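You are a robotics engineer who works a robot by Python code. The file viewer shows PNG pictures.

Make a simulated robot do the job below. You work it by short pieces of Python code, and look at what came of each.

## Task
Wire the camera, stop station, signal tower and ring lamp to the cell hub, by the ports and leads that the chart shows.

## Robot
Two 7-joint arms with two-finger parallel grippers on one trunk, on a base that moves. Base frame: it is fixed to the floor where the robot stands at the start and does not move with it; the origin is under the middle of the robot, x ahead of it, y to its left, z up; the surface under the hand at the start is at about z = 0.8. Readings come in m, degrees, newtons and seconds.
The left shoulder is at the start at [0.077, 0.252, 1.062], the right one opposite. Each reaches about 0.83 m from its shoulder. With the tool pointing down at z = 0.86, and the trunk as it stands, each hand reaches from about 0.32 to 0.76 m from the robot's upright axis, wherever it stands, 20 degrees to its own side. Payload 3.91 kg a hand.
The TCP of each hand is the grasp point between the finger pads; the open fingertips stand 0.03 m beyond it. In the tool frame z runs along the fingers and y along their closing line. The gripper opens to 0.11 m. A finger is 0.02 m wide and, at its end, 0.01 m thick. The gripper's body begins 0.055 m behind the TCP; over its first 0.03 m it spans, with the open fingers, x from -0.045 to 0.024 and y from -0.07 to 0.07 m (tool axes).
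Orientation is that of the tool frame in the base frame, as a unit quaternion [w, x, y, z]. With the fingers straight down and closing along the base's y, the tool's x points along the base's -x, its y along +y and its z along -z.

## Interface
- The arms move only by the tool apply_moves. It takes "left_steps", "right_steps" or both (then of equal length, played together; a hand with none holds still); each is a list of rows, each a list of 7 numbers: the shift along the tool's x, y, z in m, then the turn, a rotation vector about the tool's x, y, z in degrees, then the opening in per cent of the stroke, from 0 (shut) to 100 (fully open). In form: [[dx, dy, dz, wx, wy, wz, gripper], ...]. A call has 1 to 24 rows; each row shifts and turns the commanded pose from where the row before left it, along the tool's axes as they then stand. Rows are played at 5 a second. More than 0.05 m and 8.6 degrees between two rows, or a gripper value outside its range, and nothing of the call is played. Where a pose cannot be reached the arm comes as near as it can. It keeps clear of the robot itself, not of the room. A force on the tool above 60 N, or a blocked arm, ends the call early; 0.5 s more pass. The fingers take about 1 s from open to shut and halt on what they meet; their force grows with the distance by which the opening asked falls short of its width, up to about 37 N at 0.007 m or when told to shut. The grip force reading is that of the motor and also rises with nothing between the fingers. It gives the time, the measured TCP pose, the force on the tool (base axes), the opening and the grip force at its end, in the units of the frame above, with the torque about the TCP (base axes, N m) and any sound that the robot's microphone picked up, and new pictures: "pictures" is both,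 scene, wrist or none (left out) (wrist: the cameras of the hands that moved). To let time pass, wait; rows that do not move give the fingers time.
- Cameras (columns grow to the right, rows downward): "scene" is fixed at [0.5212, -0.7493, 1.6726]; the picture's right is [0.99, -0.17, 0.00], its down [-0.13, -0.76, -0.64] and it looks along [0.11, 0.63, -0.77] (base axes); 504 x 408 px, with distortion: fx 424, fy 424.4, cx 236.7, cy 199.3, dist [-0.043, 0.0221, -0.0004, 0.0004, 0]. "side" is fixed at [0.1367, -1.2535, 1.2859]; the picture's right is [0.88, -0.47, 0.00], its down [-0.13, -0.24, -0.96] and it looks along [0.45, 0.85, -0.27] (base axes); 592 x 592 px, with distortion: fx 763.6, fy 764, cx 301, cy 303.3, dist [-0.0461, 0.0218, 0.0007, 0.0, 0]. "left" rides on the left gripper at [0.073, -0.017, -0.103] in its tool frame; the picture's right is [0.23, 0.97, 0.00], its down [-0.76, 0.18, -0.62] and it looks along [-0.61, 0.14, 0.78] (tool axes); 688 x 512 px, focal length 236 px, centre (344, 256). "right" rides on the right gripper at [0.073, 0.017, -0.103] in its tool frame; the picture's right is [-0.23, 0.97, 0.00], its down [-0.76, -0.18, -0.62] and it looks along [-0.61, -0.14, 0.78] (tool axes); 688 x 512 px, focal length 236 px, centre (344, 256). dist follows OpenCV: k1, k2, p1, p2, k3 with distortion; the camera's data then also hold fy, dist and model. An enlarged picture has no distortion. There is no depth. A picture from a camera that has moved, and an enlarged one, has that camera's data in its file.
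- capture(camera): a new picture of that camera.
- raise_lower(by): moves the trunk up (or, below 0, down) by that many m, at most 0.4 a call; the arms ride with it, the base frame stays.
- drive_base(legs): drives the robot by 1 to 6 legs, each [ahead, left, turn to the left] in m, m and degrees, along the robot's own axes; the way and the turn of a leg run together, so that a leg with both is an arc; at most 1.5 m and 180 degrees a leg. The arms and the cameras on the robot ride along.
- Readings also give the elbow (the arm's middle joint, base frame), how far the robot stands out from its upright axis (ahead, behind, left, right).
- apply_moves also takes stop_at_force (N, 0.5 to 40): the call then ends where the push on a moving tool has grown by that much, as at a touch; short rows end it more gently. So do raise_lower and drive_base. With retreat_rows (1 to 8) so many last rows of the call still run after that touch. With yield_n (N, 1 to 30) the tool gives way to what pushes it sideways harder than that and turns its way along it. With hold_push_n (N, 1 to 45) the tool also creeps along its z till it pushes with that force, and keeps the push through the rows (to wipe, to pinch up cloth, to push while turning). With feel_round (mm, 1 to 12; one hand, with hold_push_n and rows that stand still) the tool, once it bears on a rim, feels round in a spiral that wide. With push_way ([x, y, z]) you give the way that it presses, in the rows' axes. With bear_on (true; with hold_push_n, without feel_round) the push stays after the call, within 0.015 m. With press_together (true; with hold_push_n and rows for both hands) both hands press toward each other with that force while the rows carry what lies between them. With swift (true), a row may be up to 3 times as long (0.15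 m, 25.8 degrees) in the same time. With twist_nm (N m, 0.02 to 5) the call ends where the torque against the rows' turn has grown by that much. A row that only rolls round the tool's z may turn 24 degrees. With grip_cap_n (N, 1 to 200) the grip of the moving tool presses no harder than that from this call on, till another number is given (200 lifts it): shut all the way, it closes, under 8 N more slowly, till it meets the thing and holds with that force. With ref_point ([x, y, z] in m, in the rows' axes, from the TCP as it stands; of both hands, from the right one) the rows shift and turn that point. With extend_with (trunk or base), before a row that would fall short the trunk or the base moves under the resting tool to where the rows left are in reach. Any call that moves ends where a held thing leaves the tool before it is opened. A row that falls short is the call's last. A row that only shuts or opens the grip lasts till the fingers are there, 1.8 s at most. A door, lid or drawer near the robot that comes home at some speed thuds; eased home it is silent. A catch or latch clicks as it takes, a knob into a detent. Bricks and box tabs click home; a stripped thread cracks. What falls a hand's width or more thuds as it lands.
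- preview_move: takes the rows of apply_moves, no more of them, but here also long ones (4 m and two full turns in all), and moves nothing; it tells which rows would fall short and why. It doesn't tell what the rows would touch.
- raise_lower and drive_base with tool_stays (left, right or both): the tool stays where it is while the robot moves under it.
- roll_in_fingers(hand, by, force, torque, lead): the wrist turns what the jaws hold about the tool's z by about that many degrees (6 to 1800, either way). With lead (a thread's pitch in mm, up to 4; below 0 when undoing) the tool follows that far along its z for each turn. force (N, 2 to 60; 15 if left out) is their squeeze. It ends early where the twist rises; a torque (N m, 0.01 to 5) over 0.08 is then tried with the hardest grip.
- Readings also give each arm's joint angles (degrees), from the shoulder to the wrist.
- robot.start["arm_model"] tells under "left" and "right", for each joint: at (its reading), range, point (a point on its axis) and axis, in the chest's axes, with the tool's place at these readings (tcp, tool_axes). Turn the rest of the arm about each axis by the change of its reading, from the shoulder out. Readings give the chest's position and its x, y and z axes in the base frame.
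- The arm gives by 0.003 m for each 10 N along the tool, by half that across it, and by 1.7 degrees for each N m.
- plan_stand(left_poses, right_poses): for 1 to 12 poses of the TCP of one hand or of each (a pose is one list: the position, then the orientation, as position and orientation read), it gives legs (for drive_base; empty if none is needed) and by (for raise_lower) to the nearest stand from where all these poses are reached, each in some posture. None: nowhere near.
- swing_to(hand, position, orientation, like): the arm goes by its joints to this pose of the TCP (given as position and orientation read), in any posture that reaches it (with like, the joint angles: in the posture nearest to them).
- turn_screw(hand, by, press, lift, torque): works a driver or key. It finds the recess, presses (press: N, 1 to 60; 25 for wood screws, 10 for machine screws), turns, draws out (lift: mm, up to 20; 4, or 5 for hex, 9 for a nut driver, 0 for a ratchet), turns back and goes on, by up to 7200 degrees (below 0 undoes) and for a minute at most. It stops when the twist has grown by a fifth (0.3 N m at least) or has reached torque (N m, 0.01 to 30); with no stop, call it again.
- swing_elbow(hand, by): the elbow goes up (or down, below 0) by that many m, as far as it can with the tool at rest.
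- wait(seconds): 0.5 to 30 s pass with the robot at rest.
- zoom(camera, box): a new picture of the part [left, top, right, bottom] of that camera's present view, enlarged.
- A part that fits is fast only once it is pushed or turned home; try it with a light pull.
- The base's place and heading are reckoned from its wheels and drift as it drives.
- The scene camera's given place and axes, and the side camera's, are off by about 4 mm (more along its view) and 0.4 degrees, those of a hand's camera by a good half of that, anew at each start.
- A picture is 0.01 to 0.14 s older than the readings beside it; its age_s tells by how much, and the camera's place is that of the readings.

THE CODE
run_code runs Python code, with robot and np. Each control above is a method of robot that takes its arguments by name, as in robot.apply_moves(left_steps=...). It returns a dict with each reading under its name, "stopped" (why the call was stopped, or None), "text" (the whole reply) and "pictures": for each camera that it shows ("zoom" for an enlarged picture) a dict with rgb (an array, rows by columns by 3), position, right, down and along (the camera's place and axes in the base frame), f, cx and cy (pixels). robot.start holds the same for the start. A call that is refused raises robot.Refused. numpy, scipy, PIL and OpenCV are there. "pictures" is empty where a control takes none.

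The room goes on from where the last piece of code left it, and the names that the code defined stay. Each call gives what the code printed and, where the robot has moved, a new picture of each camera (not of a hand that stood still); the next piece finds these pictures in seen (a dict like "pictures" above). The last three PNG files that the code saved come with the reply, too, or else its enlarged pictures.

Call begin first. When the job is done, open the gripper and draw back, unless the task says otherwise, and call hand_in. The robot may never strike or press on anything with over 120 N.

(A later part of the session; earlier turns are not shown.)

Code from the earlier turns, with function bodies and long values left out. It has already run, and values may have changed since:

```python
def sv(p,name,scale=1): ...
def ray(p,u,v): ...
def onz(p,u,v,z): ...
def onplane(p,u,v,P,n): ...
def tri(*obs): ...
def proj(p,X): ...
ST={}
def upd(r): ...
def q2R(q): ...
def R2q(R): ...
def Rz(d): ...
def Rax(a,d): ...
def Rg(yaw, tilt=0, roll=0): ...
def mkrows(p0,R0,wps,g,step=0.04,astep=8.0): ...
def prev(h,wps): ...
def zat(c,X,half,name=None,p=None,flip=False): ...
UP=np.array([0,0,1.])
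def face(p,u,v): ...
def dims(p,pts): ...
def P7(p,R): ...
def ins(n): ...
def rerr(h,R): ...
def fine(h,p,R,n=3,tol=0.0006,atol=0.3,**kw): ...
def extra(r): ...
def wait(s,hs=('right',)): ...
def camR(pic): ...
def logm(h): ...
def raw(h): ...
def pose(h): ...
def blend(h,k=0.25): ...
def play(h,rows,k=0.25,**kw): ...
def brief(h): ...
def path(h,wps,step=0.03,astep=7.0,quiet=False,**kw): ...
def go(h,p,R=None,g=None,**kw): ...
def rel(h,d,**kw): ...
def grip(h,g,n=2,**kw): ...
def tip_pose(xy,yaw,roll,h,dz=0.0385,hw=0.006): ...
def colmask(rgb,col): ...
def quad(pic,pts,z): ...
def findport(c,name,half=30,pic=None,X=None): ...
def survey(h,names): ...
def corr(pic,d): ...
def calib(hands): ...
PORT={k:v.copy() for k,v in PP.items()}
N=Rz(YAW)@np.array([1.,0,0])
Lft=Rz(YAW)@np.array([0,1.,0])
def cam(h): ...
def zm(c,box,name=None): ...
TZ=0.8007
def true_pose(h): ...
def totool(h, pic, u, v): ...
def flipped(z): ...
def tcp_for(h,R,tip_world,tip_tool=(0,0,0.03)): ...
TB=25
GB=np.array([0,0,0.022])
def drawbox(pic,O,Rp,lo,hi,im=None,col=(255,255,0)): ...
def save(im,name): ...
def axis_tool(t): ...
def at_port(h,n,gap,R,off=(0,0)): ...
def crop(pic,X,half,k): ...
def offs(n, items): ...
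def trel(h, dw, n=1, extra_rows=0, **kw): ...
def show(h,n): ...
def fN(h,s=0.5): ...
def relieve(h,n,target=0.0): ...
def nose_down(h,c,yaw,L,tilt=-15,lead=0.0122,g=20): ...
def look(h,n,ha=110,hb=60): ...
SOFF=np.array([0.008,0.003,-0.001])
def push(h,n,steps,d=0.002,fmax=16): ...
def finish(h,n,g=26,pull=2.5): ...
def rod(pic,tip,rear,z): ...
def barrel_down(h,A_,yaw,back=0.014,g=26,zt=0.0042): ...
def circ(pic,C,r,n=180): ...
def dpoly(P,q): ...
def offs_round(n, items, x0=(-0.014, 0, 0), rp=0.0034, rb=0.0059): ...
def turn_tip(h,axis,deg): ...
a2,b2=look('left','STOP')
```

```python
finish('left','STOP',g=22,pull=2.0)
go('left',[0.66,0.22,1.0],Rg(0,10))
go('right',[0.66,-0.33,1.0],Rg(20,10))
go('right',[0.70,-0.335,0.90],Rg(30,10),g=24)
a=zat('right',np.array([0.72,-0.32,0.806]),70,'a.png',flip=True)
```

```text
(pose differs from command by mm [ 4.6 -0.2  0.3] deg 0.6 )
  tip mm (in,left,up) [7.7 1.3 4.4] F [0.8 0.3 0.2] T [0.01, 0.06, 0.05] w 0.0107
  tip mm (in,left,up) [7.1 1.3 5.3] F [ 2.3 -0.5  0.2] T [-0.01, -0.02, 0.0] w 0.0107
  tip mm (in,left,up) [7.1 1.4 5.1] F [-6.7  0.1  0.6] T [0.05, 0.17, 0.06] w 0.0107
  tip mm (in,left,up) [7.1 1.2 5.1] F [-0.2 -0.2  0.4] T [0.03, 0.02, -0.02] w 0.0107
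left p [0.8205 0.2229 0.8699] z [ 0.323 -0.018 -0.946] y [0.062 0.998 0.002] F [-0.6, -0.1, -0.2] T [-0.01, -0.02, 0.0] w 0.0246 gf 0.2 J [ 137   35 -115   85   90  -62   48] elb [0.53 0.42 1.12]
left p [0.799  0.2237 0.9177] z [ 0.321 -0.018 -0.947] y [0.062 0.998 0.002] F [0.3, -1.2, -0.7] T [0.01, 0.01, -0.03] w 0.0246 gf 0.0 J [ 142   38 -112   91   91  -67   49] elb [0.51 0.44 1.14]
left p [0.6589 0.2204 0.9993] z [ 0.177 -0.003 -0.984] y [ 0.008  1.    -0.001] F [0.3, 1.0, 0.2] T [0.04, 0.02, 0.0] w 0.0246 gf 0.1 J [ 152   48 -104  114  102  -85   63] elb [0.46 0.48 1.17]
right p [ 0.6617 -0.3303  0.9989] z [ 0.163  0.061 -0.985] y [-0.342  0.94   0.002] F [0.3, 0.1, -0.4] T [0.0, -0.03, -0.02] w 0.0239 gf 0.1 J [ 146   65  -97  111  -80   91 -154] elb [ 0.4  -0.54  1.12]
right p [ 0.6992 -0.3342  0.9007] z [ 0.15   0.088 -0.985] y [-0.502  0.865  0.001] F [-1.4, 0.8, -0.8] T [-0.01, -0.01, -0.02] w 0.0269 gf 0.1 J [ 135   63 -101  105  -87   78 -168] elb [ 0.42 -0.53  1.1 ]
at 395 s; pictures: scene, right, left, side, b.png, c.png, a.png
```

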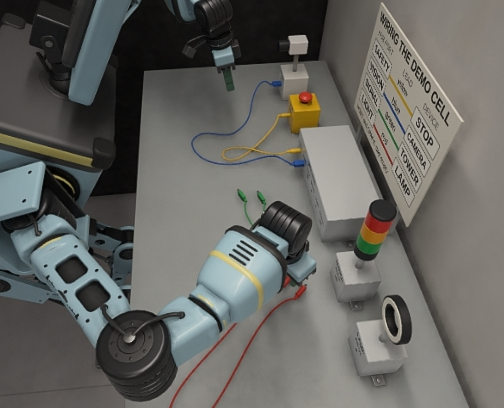

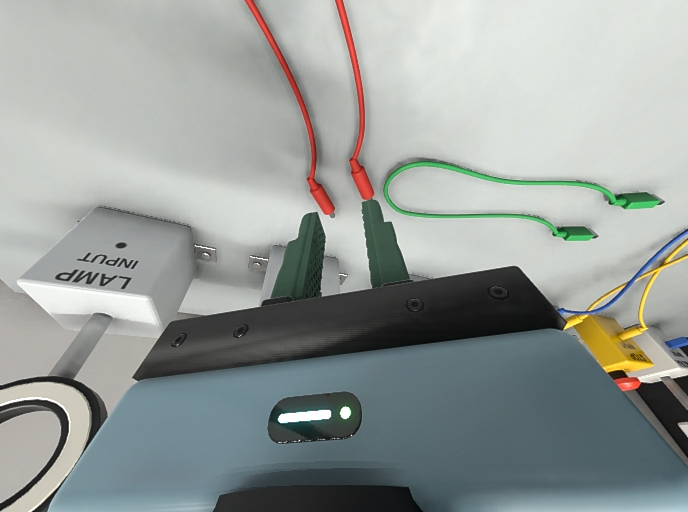

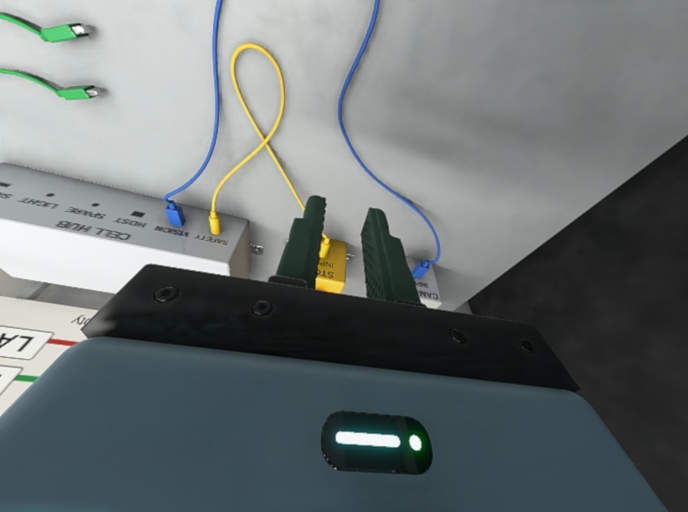

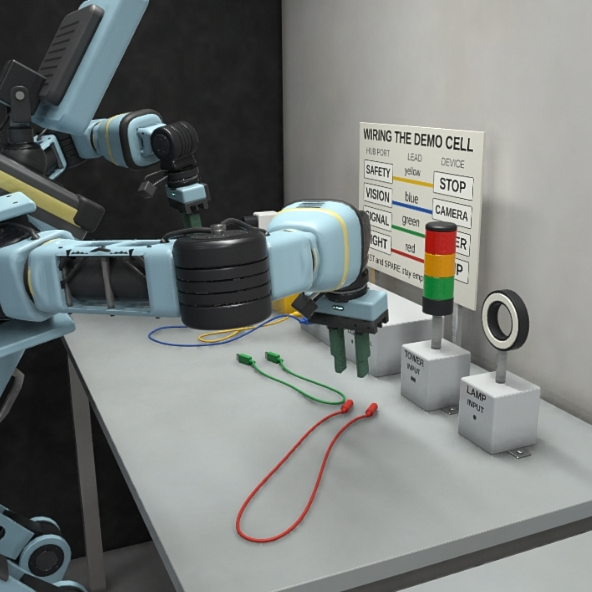

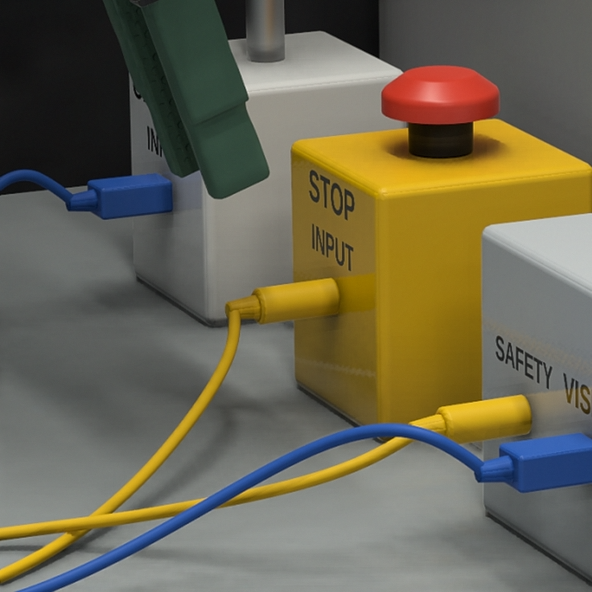

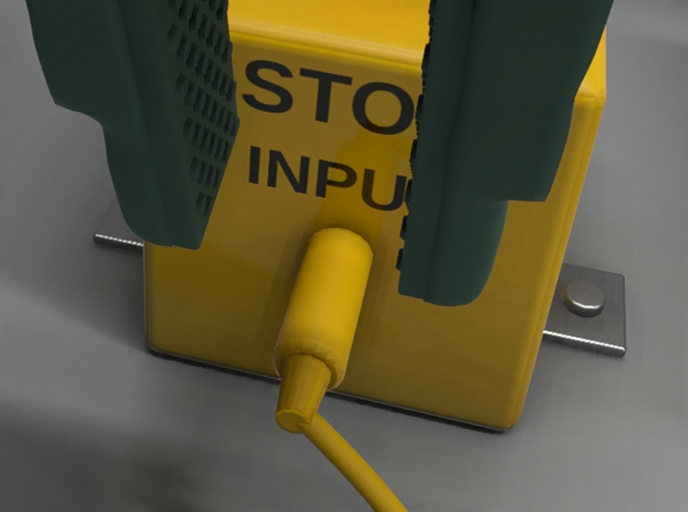

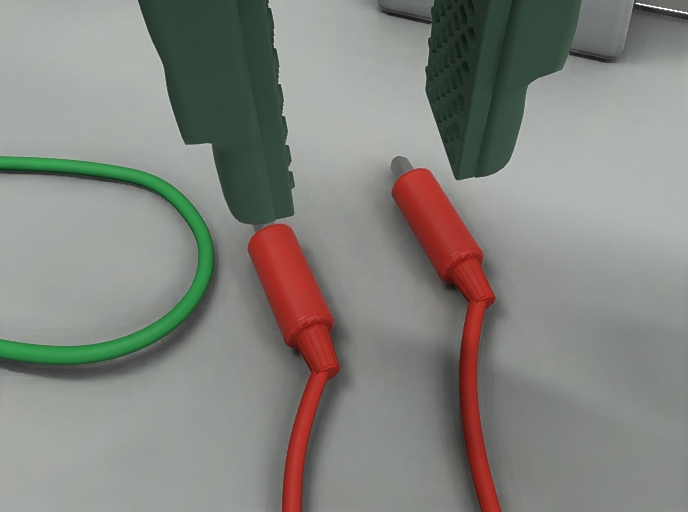

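```python
A2_,B2_,y2=rod(a,(412,180),(463,267),TZ+0.006)
A1_,B1_,y1=rod(a,(270,237),(310,330),TZ+0.006)
def shift_plug(h,c,yw,dest,yw2,tilt=10,g=24):
    R=Rg(yw,tilt); w=c.copy(); w[2]=TZ+0.003; t=tcp_for(h,R,w)
    go(h,t+[0,0,0.02],R,g=g); r=go(h,t,R,step=0.005,stop_at_force=3)
    grip(h,0,4,grip_cap_n=15)
    assert 0.009<ST[h+'_width']<0.0135
    rel(h,[0,0,0.02],quiet=True)
    R2=Rg(yw2,tilt); t2=tcp_for(h,R2,[dest[0],dest[1],TZ+0.0035])
    go(h,t2+[0,0,0.02],R2,step=0.015,quiet=True); go(h,t2,R2,step=0.005,stop_at_force=3)
    grip(h,g,3); rel(h,[-0.01,0,0.07])
c2=(A2_+B2_)/2; c1=(A1_+B1_)/2
prev('right',[(tcp_for('right',Rg(32,10),c2),Rg(32,10))])
shift_plug('right',c2,32,(0.73,-0.505),0)
go('right',[0.69,-0.33,0.90],Rg(30,10))
a=zat('right',c1,70,'a.png',flip=True)
```

```text
front [ 0.7455 -0.3306  0.8067] rear [ 0.7239 -0.3488  0.8067] len 0.0283 yaw 40.0
front [ 0.7191 -0.3011  0.8067] rear [ 0.6986 -0.319   0.8067] len 0.0273 yaw 41.1
right hand would fall short: row 1 (row 1: joint 7 at its end (1 is at the shoulder); short by 0.014 m and 1.0 degrees; another posture of the arm reaches the last pose; with extend_with the robot looks for a place from which the rows are in reach)
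  >> right hand out of reach, approached as far as the arm can: row 2 (row 2: joint 7 at its end (1 is at the shoulder); short by 0.011 m and 1.0 degrees)
  (pose differs from command by mm [-8.   2.6  9.6] deg 0.8 )
right p [ 0.7221 -0.3392  0.8617] z [ 0.148  0.093 -0.985] y [-0.519  0.855  0.003] F [-0.3, 1.5, 0.9] T [0.0, 0.01, -0.04] w 0.0269 gf 0.0 J [ 130   60 -102   99  -88   74 -172] elb [ 0.44 -0.52  1.08]
  >> right hand out of reach, approached as far as the arm can: row 3 (row 3: joint 7 at its end (1 is at the shoulder); short by 0.004 m and 0.0 degrees)
  (pose differs from command by mm [-5.2  2.3 19.1] deg 0.9 )
right p [ 0.7249 -0.3395  0.8512] z [ 0.152  0.084 -0.985] y [-0.518  0.855 -0.007] F [-0.6, -0.3, -1.0] T [-0.01, -0.01, -0.07] w 0.0269 gf 0.0 J [ 127   59 -102   98  -90   73 -172] elb [ 0.44 -0.52  1.08]
right p [ 0.7246 -0.3394  0.851 ] z [ 0.151  0.083 -0.985] y [-0.518  0.855 -0.007] F [0.7, -0.1, -0.1] T [0.0, -0.01, -0.03] w 0.0002 gf 9.9 J [ 127   59 -102   98  -90   73 -172] elb [ 0.44 -0.52  1.08]
Traceback (most recent call last):
  File "code72", line 14, in <module>
    shift_plug('right',c2,32,(0.73,-0.505),0)
    ~~~~~~~~~~^^^^^^^^^^^^^^^^^^^^^^^^^^^^^^^
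  File "code72", line 7, in shift_plug
    assert 0.009<ST[h+'_width']<0.0135
           ^^^^^^^^^^^^^^^^^^^^^^^^^^^
AssertionError
at 399 s; pictures: scene, right, side
```

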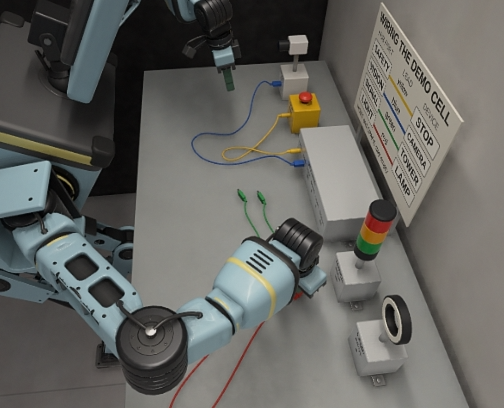

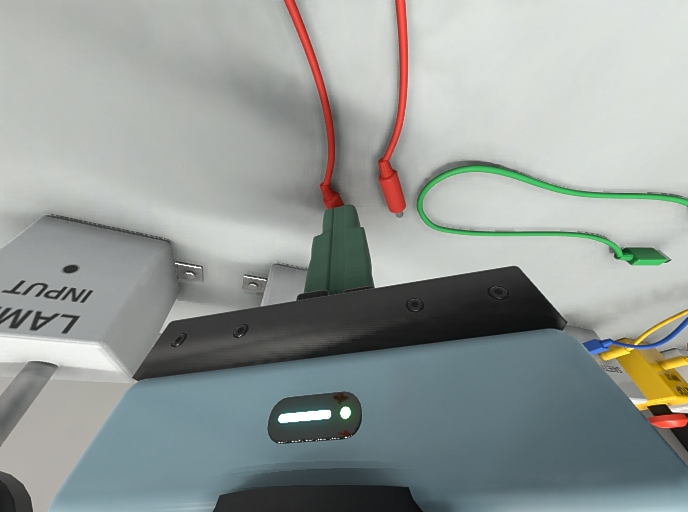

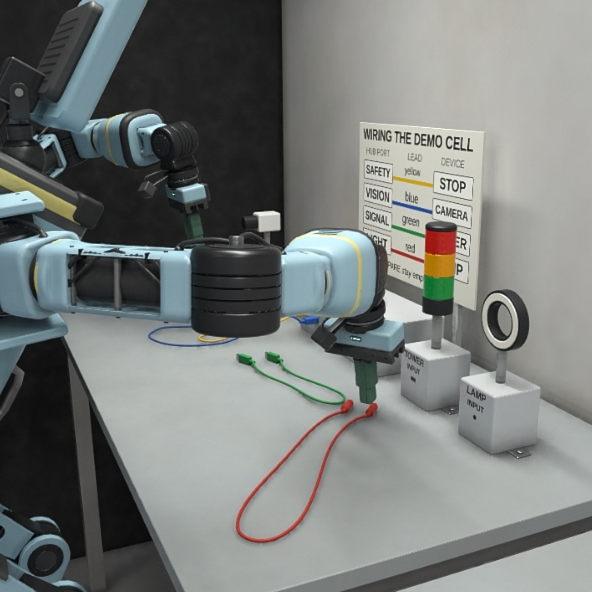

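```python
grip('right',25,3)
go('right',[0.725,-0.34,0.875],Rg(22,10)); go('right',[0.725,-0.34,0.872],Rg(22,10))
r=prev('right',[(tcp_for('right',Rg(23,10),c2-[0,0,0.003]),Rg(23,10))])
assert 'every row is in reach' in r['text']
shift_plug('right',c2,23,(0.73,-0.505),0,g=25)
go('right',[0.69,-0.33,0.90],Rg(24,10))
a=zat('right',c1,70,'a.png',flip=True)
```

```text
right p [ 0.7246 -0.3394  0.8511] z [ 0.151  0.083 -0.985] y [-0.518  0.855 -0.007] F [1.0, -0.3, 0.0] T [0.0, 0.04, 0.06] w 0.0282 gf 0.0 J [ 127   59 -102   98  -90   73 -172] elb [ 0.44 -0.52  1.08]
right p [ 0.7239 -0.3406  0.875 ] z [ 0.16   0.065 -0.985] y [-0.373  0.928  0.001] F [1.1, 0.4, -0.9] T [0.01, 0.01, 0.02] w 0.0282 gf 0.0 J [ 130   60 -100   99  -90   76 -162] elb [ 0.44 -0.52  1.09]
right p [ 0.725  -0.342   0.8722] z [ 0.159  0.067 -0.985] y [-0.373  0.928  0.003] F [0.2, 0.4, 0.1] T [0.0, 0.0, -0.03] w 0.0282 gf 0.0 J [ 129   60 -101   99  -90   76 -162] elb [ 0.44 -0.52  1.09]
every row is in reach
right p [ 0.73   -0.3413  0.8535] z [ 0.157  0.07  -0.985] y [-0.39   0.921  0.004] F [-0.9, 0.0, -0.3] T [0.0, -0.01, -0.01] w 0.0282 gf 0.0 J [ 127   59 -101   97  -91   73 -164] elb [ 0.44 -0.52  1.08]
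right p [ 0.7304 -0.3425  0.8309] z [ 0.157  0.07  -0.985] y [-0.388  0.922  0.004] F [-0.4, -0.9, 0.4] T [-0.01, 0.0, 0.0] w 0.0282 gf 0.0 J [ 124   58 -101   97  -92   71 -164] elb [ 0.45 -0.52  1.07]
right p [ 0.7304 -0.3424  0.831 ] z [ 0.157  0.07  -0.985] y [-0.39   0.921  0.004] F [0.2, -0.8, 0.1] T [0.0, 0.01, -0.03] w 0.0112 gf 14.7 J [ 124   58 -101   97  -92   71 -164] elb [ 0.44 -0.52  1.07]
right p [ 0.7259 -0.5044  0.8326] z [ 0.177  0.    -0.984] y [-0.004  1.    -0.   ] F [0.1, -0.4, 0.8] T [-0.02, 0.03, -0.02] w 0.0112 gf 15.1 J [ 126   69 -103   84  -90   71 -165] elb [ 0.39 -0.55  1.07]
right p [ 0.7259 -0.5043  0.8326] z [ 0.177  0.    -0.984] y [-0.004  1.    -0.   ] F [0.0, -0.4, -1.1] T [-0.04, -0.03, 0.0] w 0.0273 gf 0.1 J [ 126   69 -103   84  -90   71 -165] elb [ 0.39 -0.55  1.07]
right p [ 0.716  -0.5043  0.9029] z [ 0.177  0.    -0.984] y [-0.004  1.    -0.   ] F [-0.7, -0.9, 1.3] T [-0.01, -0.02, -0.01] w 0.0273 gf 0.0 J [ 132   71  -99   87  -90   81 -165] elb [ 0.38 -0.56  1.08]
right p [ 0.689  -0.3311  0.8992] z [ 0.156  0.072 -0.985] y [-0.405  0.914  0.002] F [-0.4, 0.3, 0.7] T [0.02, -0.04, -0.01] w 0.0273 gf 0.0 J [ 130   63  -98  108  -90   79 -160] elb [ 0.42 -0.54  1.09]
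at 415 s; pictures: scene, right, side, a.png
```

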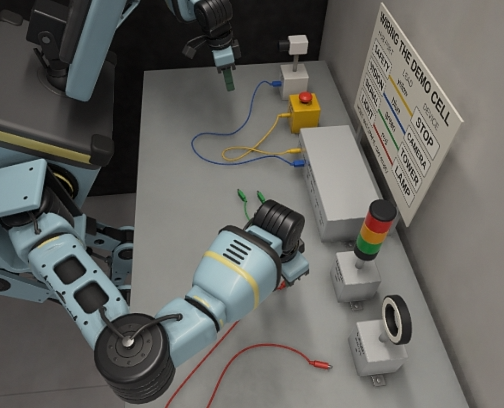

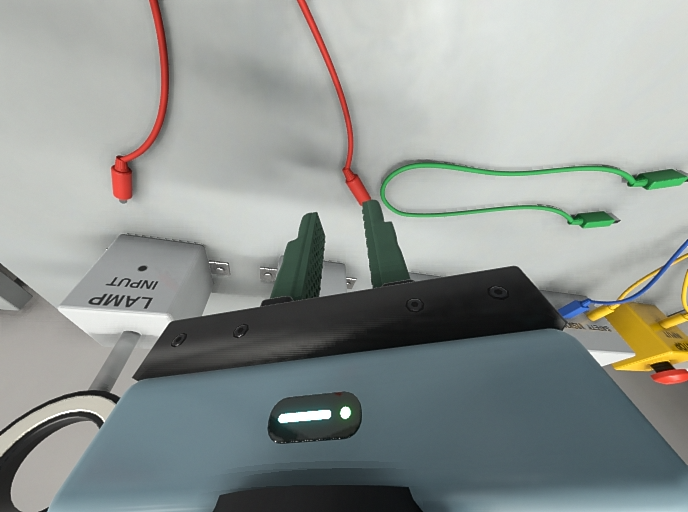

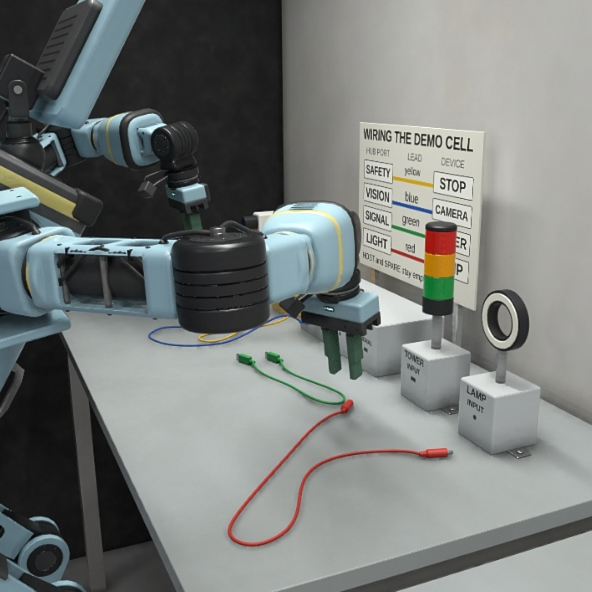

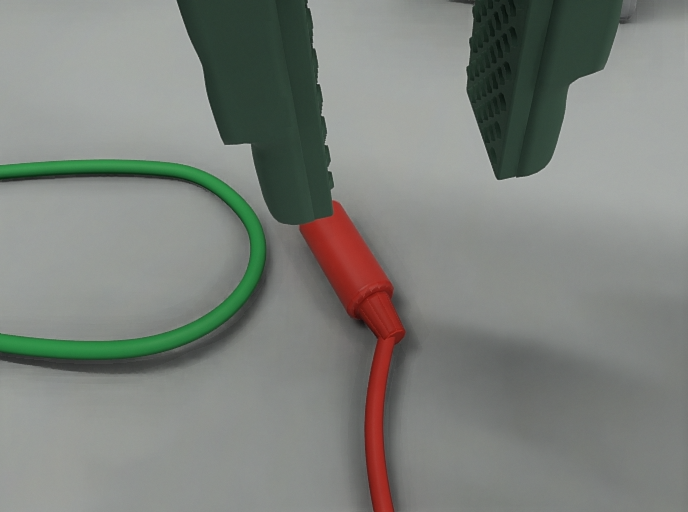

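```python
A1_,B1_,y1=rod(a,(320,213),(373,302),TZ+0.006)
c1=A1_*0.3+B1_*0.7
shift_plug('right',c1,26,(0.725,-0.435),0,g=22)
go('right',[0.62,-0.36,1.0],Rg(0,15,10))
X=onz(seen['scene'],261,197,0.81); print(X, onz(seen['scene'],242,194,0.81))
for yw,tl in((105,-15),(98,-15),(-75,15)):
    prev('left',[([0.66,-0.03,0.90],Rg(yw,tl)),([0.66,-0.03,0.833],Rg(yw,tl))])
```

```text
front [ 0.7201 -0.3014  0.8067] rear [ 0.6983 -0.3198  0.8067] len 0.0286 yaw 40.1
right p [ 0.7008 -0.3158  0.851 ] z [ 0.154  0.076 -0.985] y [-0.438  0.899  0.001] F [0.0, -1.0, -0.7] T [-0.02, -0.01, -0.05] w 0.024 gf 0.1 J [ 126   60  -99  106  -93   75 -160] elb [ 0.43 -0.53  1.07]
right p [ 0.7015 -0.3151  0.8335] z [ 0.154  0.076 -0.985] y [-0.438  0.899  0.001] F [-0.2, -0.7, 0.5] T [-0.02, 0.01, -0.01] w 0.024 gf 0.1 J [ 124   60 -100  106  -95   73 -160] elb [ 0.44 -0.53  1.06]
right p [ 0.7014 -0.3151  0.8336] z [ 0.154  0.076 -0.985] y [-0.438  0.899  0.001] F [0.5, 0.2, 0.4] T [0.0, -0.01, 0.05] w 0.0114 gf 15.1 J [ 124   60 -100  106  -95   73 -160] elb [ 0.44 -0.53  1.06]
right p [ 0.7208 -0.4349  0.8325] z [ 0.175  0.002 -0.985] y [-0.004  1.     0.002] F [-0.9, 0.1, -1.1] T [0.0, -0.04, -0.01] w 0.0114 gf 15.0 J [ 121   67  -97   94  -96   73 -152] elb [ 0.41 -0.55  1.06]
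right p [ 0.7208 -0.4349  0.8325] z [ 0.175  0.    -0.985] y [-0.004  1.    -0.   ] F [-0.3, -0.2, 0.1] T [-0.02, 0.02, -0.02] w 0.0243 gf 0.0 J [ 121   67  -97   94  -96   73 -152] elb [ 0.41 -0.55  1.06]
right p [ 0.7097 -0.4345  0.903 ] z [ 0.177  0.002 -0.984] y [-0.004  1.     0.002] F [0.3, 0.1, -0.1] T [0.02, 0.02, 0.02] w 0.0243 gf 0.1 J [ 127   69  -92   97  -93   84 -152] elb [ 0.39 -0.55  1.07]
right p [ 0.6191 -0.3589  1.0006] z [ 0.257  0.165 -0.952] y [0.004 0.985 0.171] F [-0.1, 0.4, 0.0] T [-0.02, 0.0, 0.01] w 0.0243 gf 0.1 J [ 134   78  -81  120  -81   89 -136] elb [ 0.34 -0.57  1.09]
[ 0.7052 -0.0524  0.81  ] [ 0.6575 -0.0337  0.81  ]
every row is in reach
every row is in reach
every row is in reach
at 426 s; pictures: scene, right, side
```

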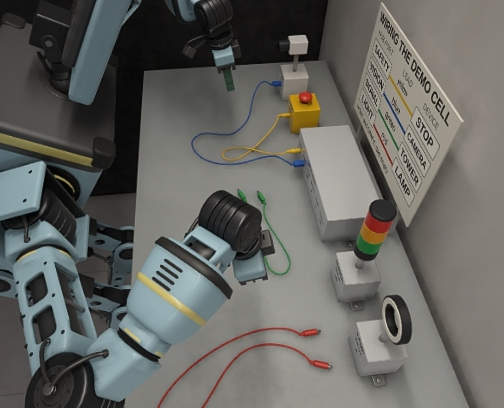

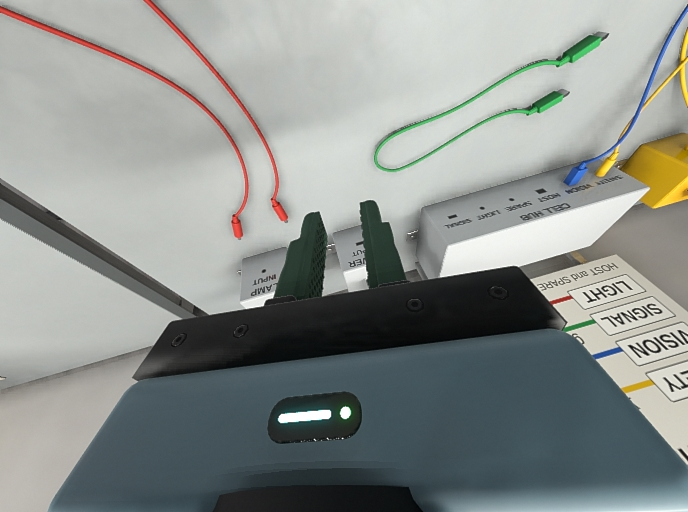

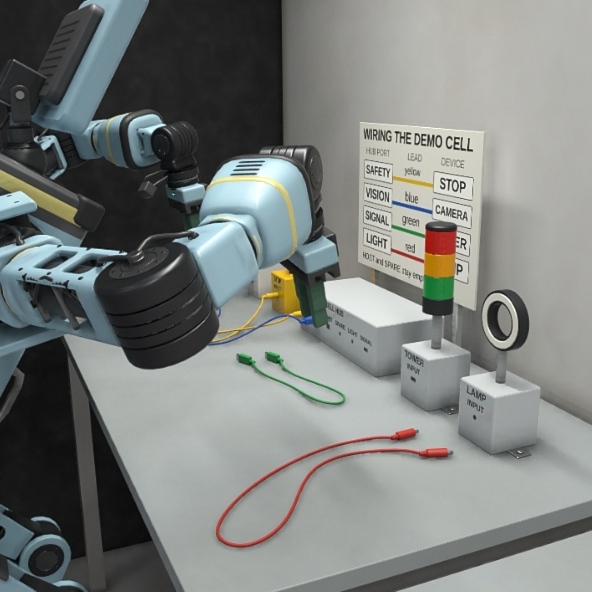

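```python
go('left',[0.68,0.06,0.97],Rg(50,0))
go('left',[0.695,-0.03,0.89],Rg(95,-15),g=18)
a=zat('left',np.array([0.698,-0.055,0.81]),50,'a.png',flip=True)
b=zat('side',np.array([0.69,-0.045,0.81]),35,'b.png')
```

```text
left p [0.6791 0.06   0.9696] z [ 0.003  0.004 -1.   ] y [-0.767  0.642  0.   ] F [0.0, -0.2, 0.6] T [-0.01, 0.0, 0.02] w 0.0246 gf 0.1 J [ 145   20 -105   93  112  -83  120] elb [0.55 0.34 1.19]
left p [ 0.6946 -0.0301  0.889 ] z [ 0.019 -0.261 -0.965] y [-0.996 -0.089  0.005] F [0.1, 0.2, -0.1] T [-0.03, 0.02, 0.0] w 0.0196 gf 0.0 J [ 136   12 -108   88  109  -62  165] elb [0.57 0.3  1.14]
at 430 s; pictures: scene, left, side, a.png, b.png
```

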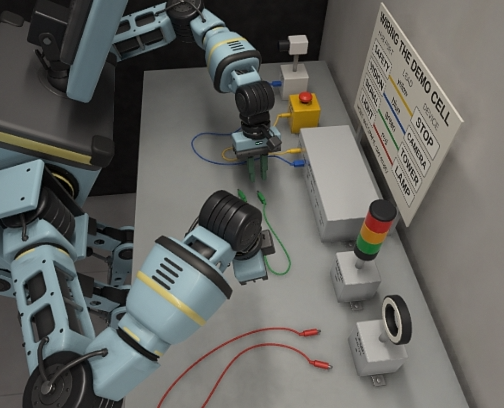

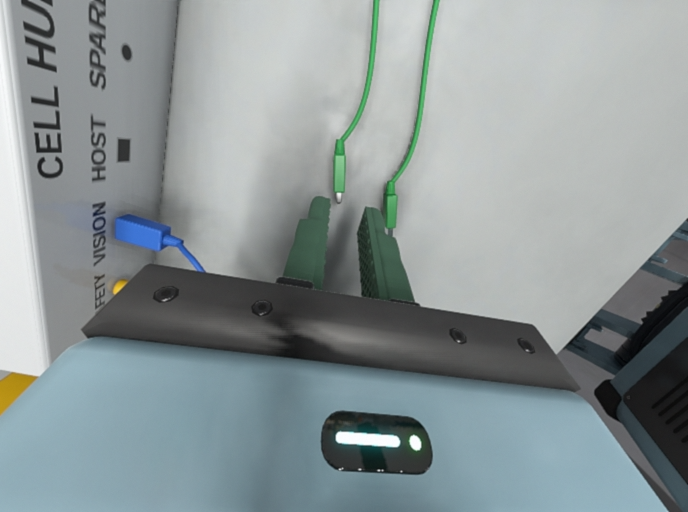

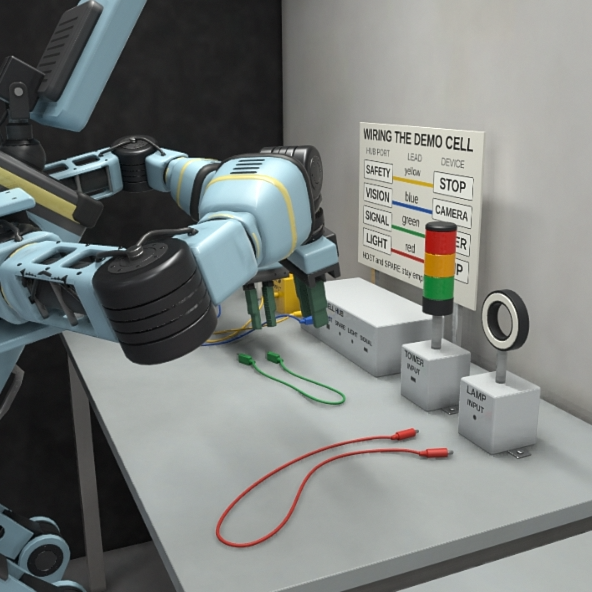

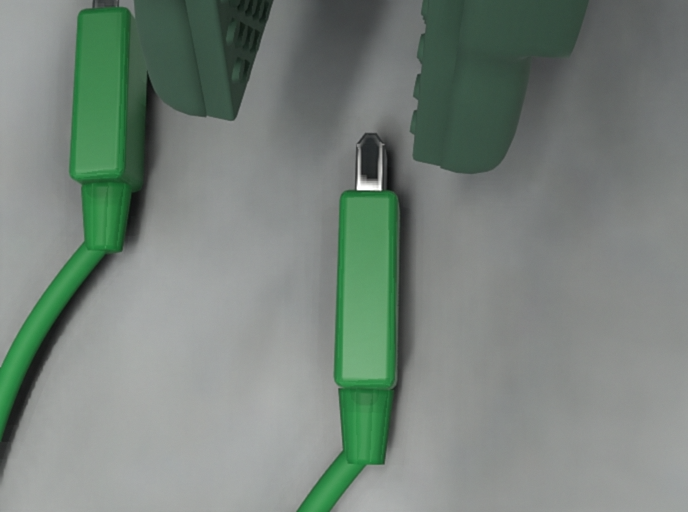

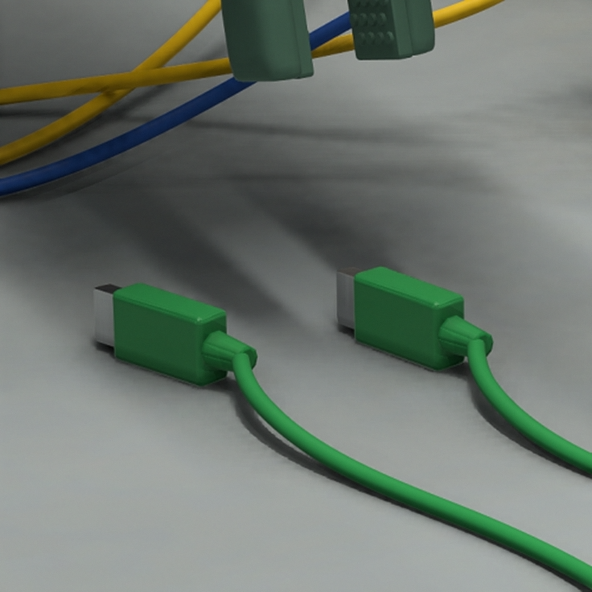

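```python
Xb=onz(b,196,385,TZ); 
for hh in (0.015,0.016,0.017): print(hh,proj(b,Xb+[0,0,hh]))
GW=0.016
c,yaw=quad(a,[(340,191),(398,192),(396,389),(334,386)],TZ+GW)
ax=Rz(yaw)@np.array([1.,0,0]); print('nose tip',(onz(a,371,134,TZ+0.0135)-c)@ax, 'w',np.linalg.norm(onz(a,356,170,TZ+.014)-onz(a,386,170,TZ+.014)))
R=Rg(yaw,-15); r=prev('left',[(tcp_for('left',R,c+ax*0.026+[0,0,0.01]),R),(tcp_for('left',R,c+ax*0.026-[0,0,0.014]),R)])
```

```text
0.015 [194.5725 319.3751]
0.016 [194.4835 314.9529]
0.017 [194.3945 310.5289]
centre [ 0.7037 -0.0583  0.8167] yaw 105.9 [0.0087, 0.0271, 0.0087, 0.0269]
nose tip 0.02256413988045473 w 0.004575131854993864
every row is in reach
at 430 s; pictures: scene, side
```

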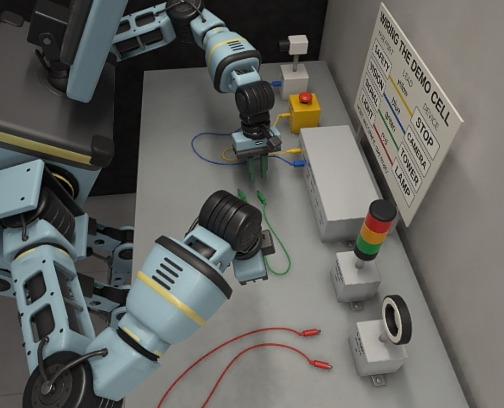

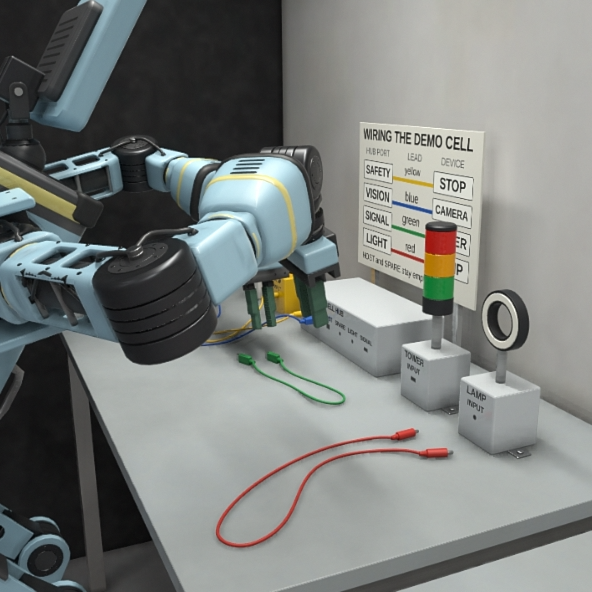

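```python
GW=0.0155
c,yaw=quad(a,[(340,191),(398,192),(396,389),(334,386)],TZ+GW)
TA=-8
def nose_down2(h,c,yaw,L,tilt,lead,g,zt,lat=0):
    ax=Rz(yaw)@np.array([1.,0,0]); R=Rg(yaw,tilt); sh=c+ax*L/2
    tipw=sh+ax*lead+R[:,1]*lat; tipw[2]=TZ+zt; t=tcp_for(h,R,tipw)
    r=prev(h,[(t+[0,0,0.02],R),(t,R)]); assert 'every row is in reach' in r['text']
    go(h,t+[0,0,0.02],R,g=g); go(h,t,R,step=0.005,stop_at_force=3)
    return sh,ax
sh,ax=nose_down2('left',c,yaw-2,0.027,TA,0.011,18,0.0015,0.001)
a=zat('left',sh-[0,0,0.007],45,'a.png',flip=True)
b=zat('side',sh+SOFF,35,'b.png')
```

```text
centre [ 0.7036 -0.0583  0.8162] yaw 105.9 [0.0087, 0.0271, 0.0088, 0.027]
every row is in reach
left p [ 0.6969 -0.0307  0.8521] z [ 0.035 -0.134 -0.99 ] y [-0.971 -0.238 -0.002] F [1.0, 0.5, 0.4] T [-0.01, 0.0, 0.04] w 0.0196 gf 0.0 J [ 142    3 -122   84  117  -55  172] elb [0.56 0.25 1.17]
left p [ 0.6965 -0.031   0.8339] z [ 0.035 -0.134 -0.99 ] y [-0.971 -0.238 -0.002] F [0.1, -0.3, -0.6] T [-0.02, -0.02, 0.01] w 0.0196 gf 0.1 J [ 140    3 -123   84  115  -54  173] elb [0.56 0.24 1.16]
at 433 s; pictures: scene, left, side, a.png, b.png
```

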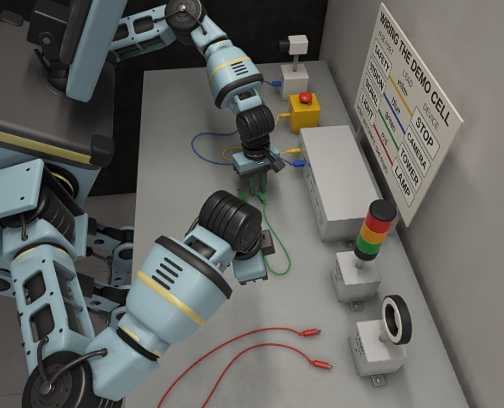

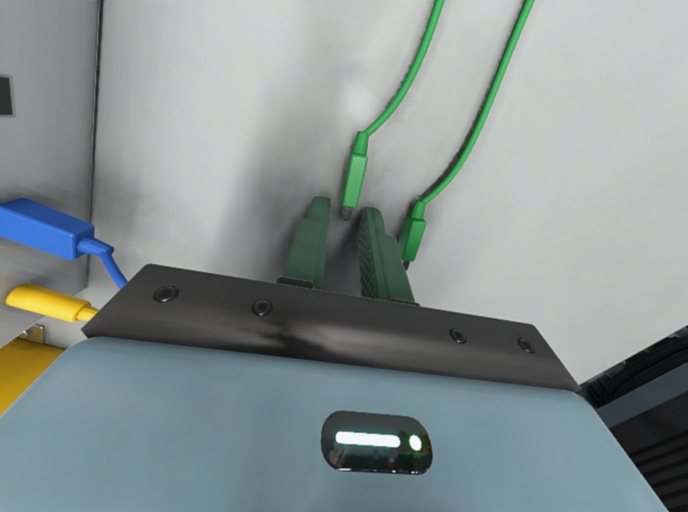

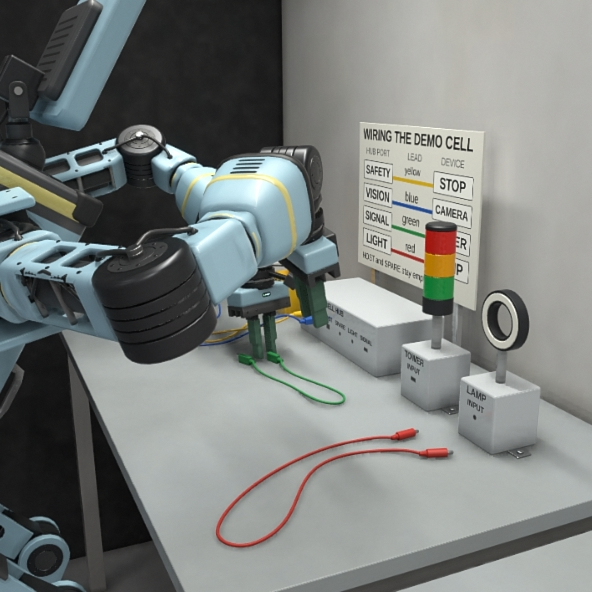

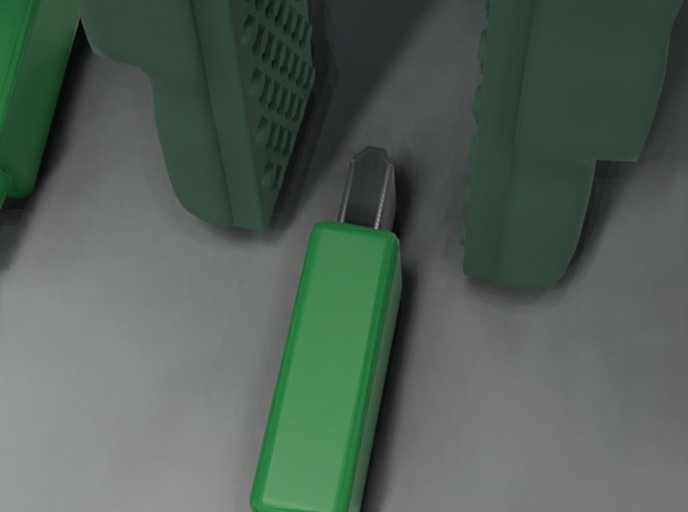

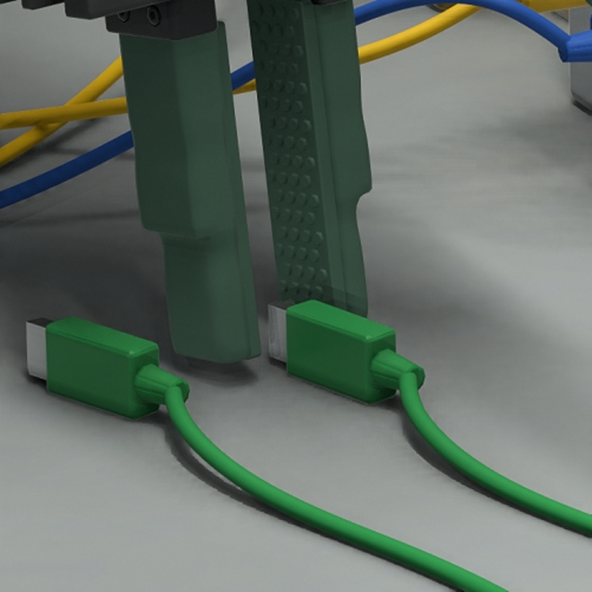

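```python
def gap_check(h,pic,fl,fr,sl,sr,ztop,ax):
    for zf in (0.003,0.005):
        F=(onz(pic,*fl,TZ+zf)+onz(pic,*fr,TZ+zf))/2; S=(onz(pic,*sl,TZ+ztop)+onz(pic,*sr,TZ+ztop))/2
        print(zf,'finger edge ahead of shoulder mm',((F-S)@ax*1000).round(1),'lateral',((F-S)@np.cross(UP,ax)*1000).round(1),'gap',np.linalg.norm(onz(pic,*fl,TZ+zf)-onz(pic,*fr,TZ+zf)).round(4))
gap_check('left',a,(262,232),(464,273),(314,222),(399,233),GW,ax)
r=trel('left',[0,0,-0.002],2,2,stop_at_force=2); brief('left')
a=zat('left',sh-[0,0,0.007],45,'a.png',flip=True)
```

```text
0.003 finger edge ahead of shoulder mm 1.6 lateral 0.4 gap 0.0218
0.005 finger edge ahead of shoulder mm 1.0 lateral 0.1 gap 0.0215
left p [ 0.695  -0.0307  0.8315] z [ 0.035 -0.134 -0.99 ] y [-0.971 -0.238 -0.002] F [-0.2, 0.0, 0.5] T [-0.02, 0.03, -0.05] w 0.0196 gf 0.0 J [ 140    3 -124   84  115  -54  173] elb [0.57 0.24 1.16]
at 434 s; pictures: scene, side, a.png
```

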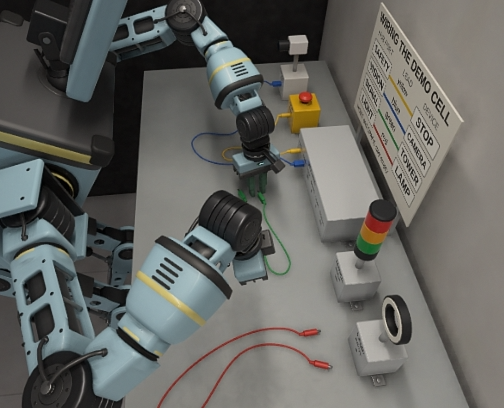

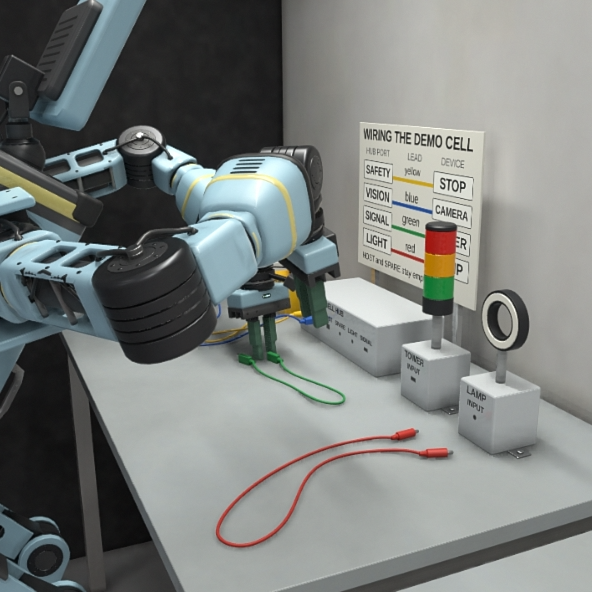

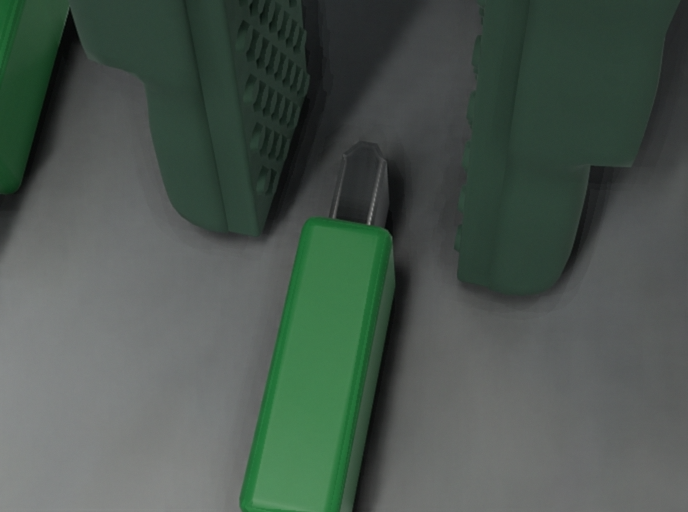

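```python
grip('left',0,4,grip_cap_n=30)
a=zat('left',sh-[0,0,0.007],50,'a.png',flip=True)
assert 0.002<ST['left_width']<0.006
pA,RA=true_pose('left'); SHA=RA.T@(np.array([sh[0],sh[1],TZ+GW/2])-pA); SHA[1]=0; print(SHA)
rel('left',[0,0,0.04],step=0.012)
b=zat('left',sh+[0,0,0.033],50,'b.png',flip=True)
for hy in (15,25,35):
    HP=np.array([0.69,-0.12,0.93]); hax=Rz(hy)@np.array([1.,0,0]); print(hy)
    R=Rg(hy,TA,-45); prev('left',[(tcp_for('left',R,HP,SHA),R)])
    R=Rg(hy,TB,45); p=tcp_for('right',R,HP-hax*0.0155,GB); prev('right',[(p-R[:,2]*0.08,R),(p,R)])
```

```text
left p [ 0.695  -0.0308  0.8316] z [ 0.036 -0.135 -0.99 ] y [-0.971 -0.238 -0.003] F [0.0, 0.1, 0.2] T [-0.02, 0.0, -0.02] w 0.0033 gf 36.9 J [ 140    3 -124   84  115  -54  173] elb [0.57 0.24 1.16]
[0.0119 0.     0.0234]
left p [ 0.6965 -0.0308  0.8717] z [ 0.035 -0.134 -0.99 ] y [-0.971 -0.238 -0.002] F [0.5, 0.6, -0.8] T [0.03, -0.03, 0.0] w 0.0033 gf 36.8 J [ 145    4 -122   85  119  -57  172] elb [0.56 0.25 1.18]
15
every row is in reach
every row is in reach
25
every row is in reach
every row is in reach
35
every row is in reach
every row is in reach
at 437 s; pictures: scene, left, side, a.png, b.png
```

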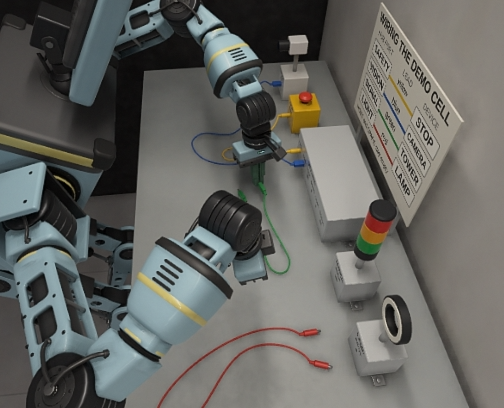

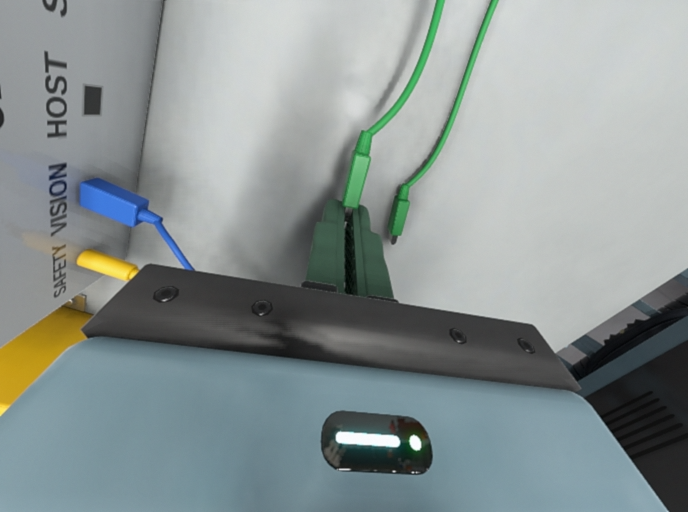

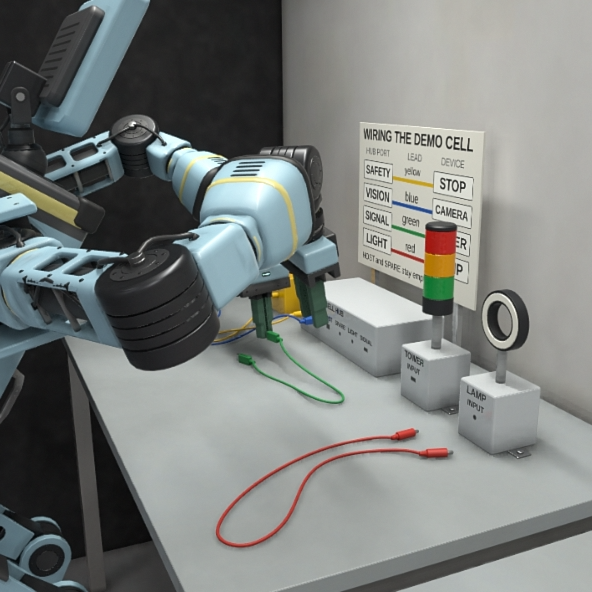

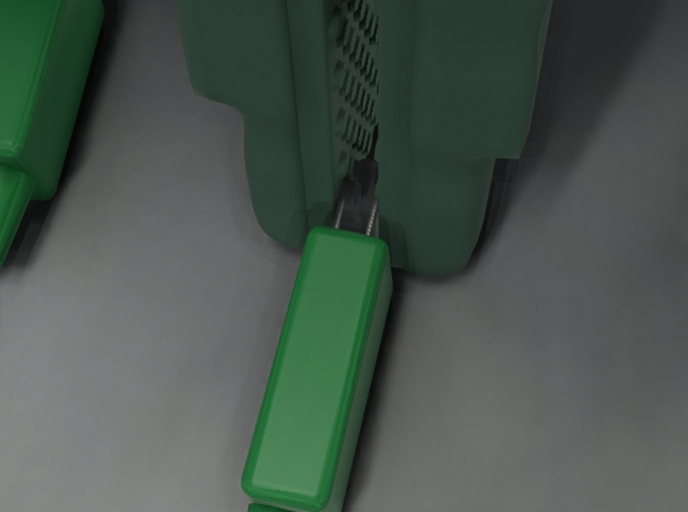

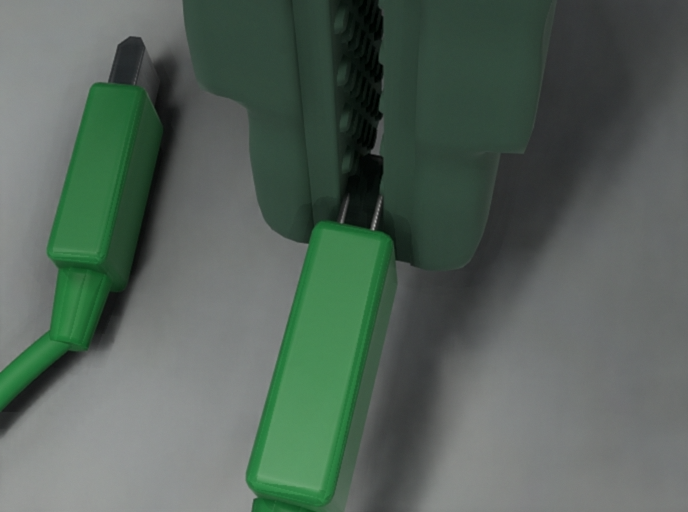

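```python
HY=25; HP=np.array([0.71,-0.10,0.92]); hax=Rz(HY)@np.array([1.,0,0]); Rp=Rz(HY)@Rax([1,0,0],45)
RAh=Rg(HY,TA,-45); pAh=tcp_for('left',RAh,HP,SHA)
path('left',[([0.715,-0.06,0.92],Rg(70,TA,-10)),(pAh,RAh)],step=0.02,astep=5)
RB=Rg(HY,TB,45); GB=np.array([0,0,0.023]); pB=tcp_for('right',RB,HP-hax*0.0155,GB)
go('right',pB-RB[:,2]*0.09,RB,g=32)
go('right',pB-RB[:,2]*0.03,RB,step=0.015,stop_at_force=4)
a=zat('right',HP-hax*0.013,55,flip=True); b=zat('left',HP-hax*0.013,70,flip=True)
GLO,GHI=(-0.027,-0.00775,-0.0043),(0,0.00775,0.0043)
for pic,n in((a,'a.png'),(b,'b.png')):
    save(drawbox(pic,HP,Rp,GLO,GHI),n)
```

```text
left p [ 0.7162 -0.0784  0.9372] z [ 0.177 -0.691 -0.701] y [-0.299  0.64  -0.707] F [-0.8, 0.2, -0.1] T [0.03, -0.03, 0.01] w 0.0033 gf 36.7 J [ 134   19 -104   94  104  -34   92] elb [0.56 0.34 1.12]
right p [ 0.6846 -0.1916  0.9926] z [ 0.114  0.759 -0.641] y [-0.294  0.642  0.708] F [0.1, -0.4, 0.6] T [0.01, -0.01, 0.02] w 0.0351 gf 0.1 J [ 117   61  -76  107  -58   60 -155] elb [ 0.43 -0.53  1.06]
right p [ 0.6912 -0.145   0.9535] z [ 0.108  0.759 -0.642] y [-0.301  0.64   0.707] F [0.0, -0.3, 0.3] T [-0.02, -0.03, -0.02] w 0.0351 gf 0.1 J [ 114   56  -78  108  -64   54 -151] elb [ 0.46 -0.51  1.04]
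at 446 s; pictures: scene, right, left, side, a.png, b.png
```

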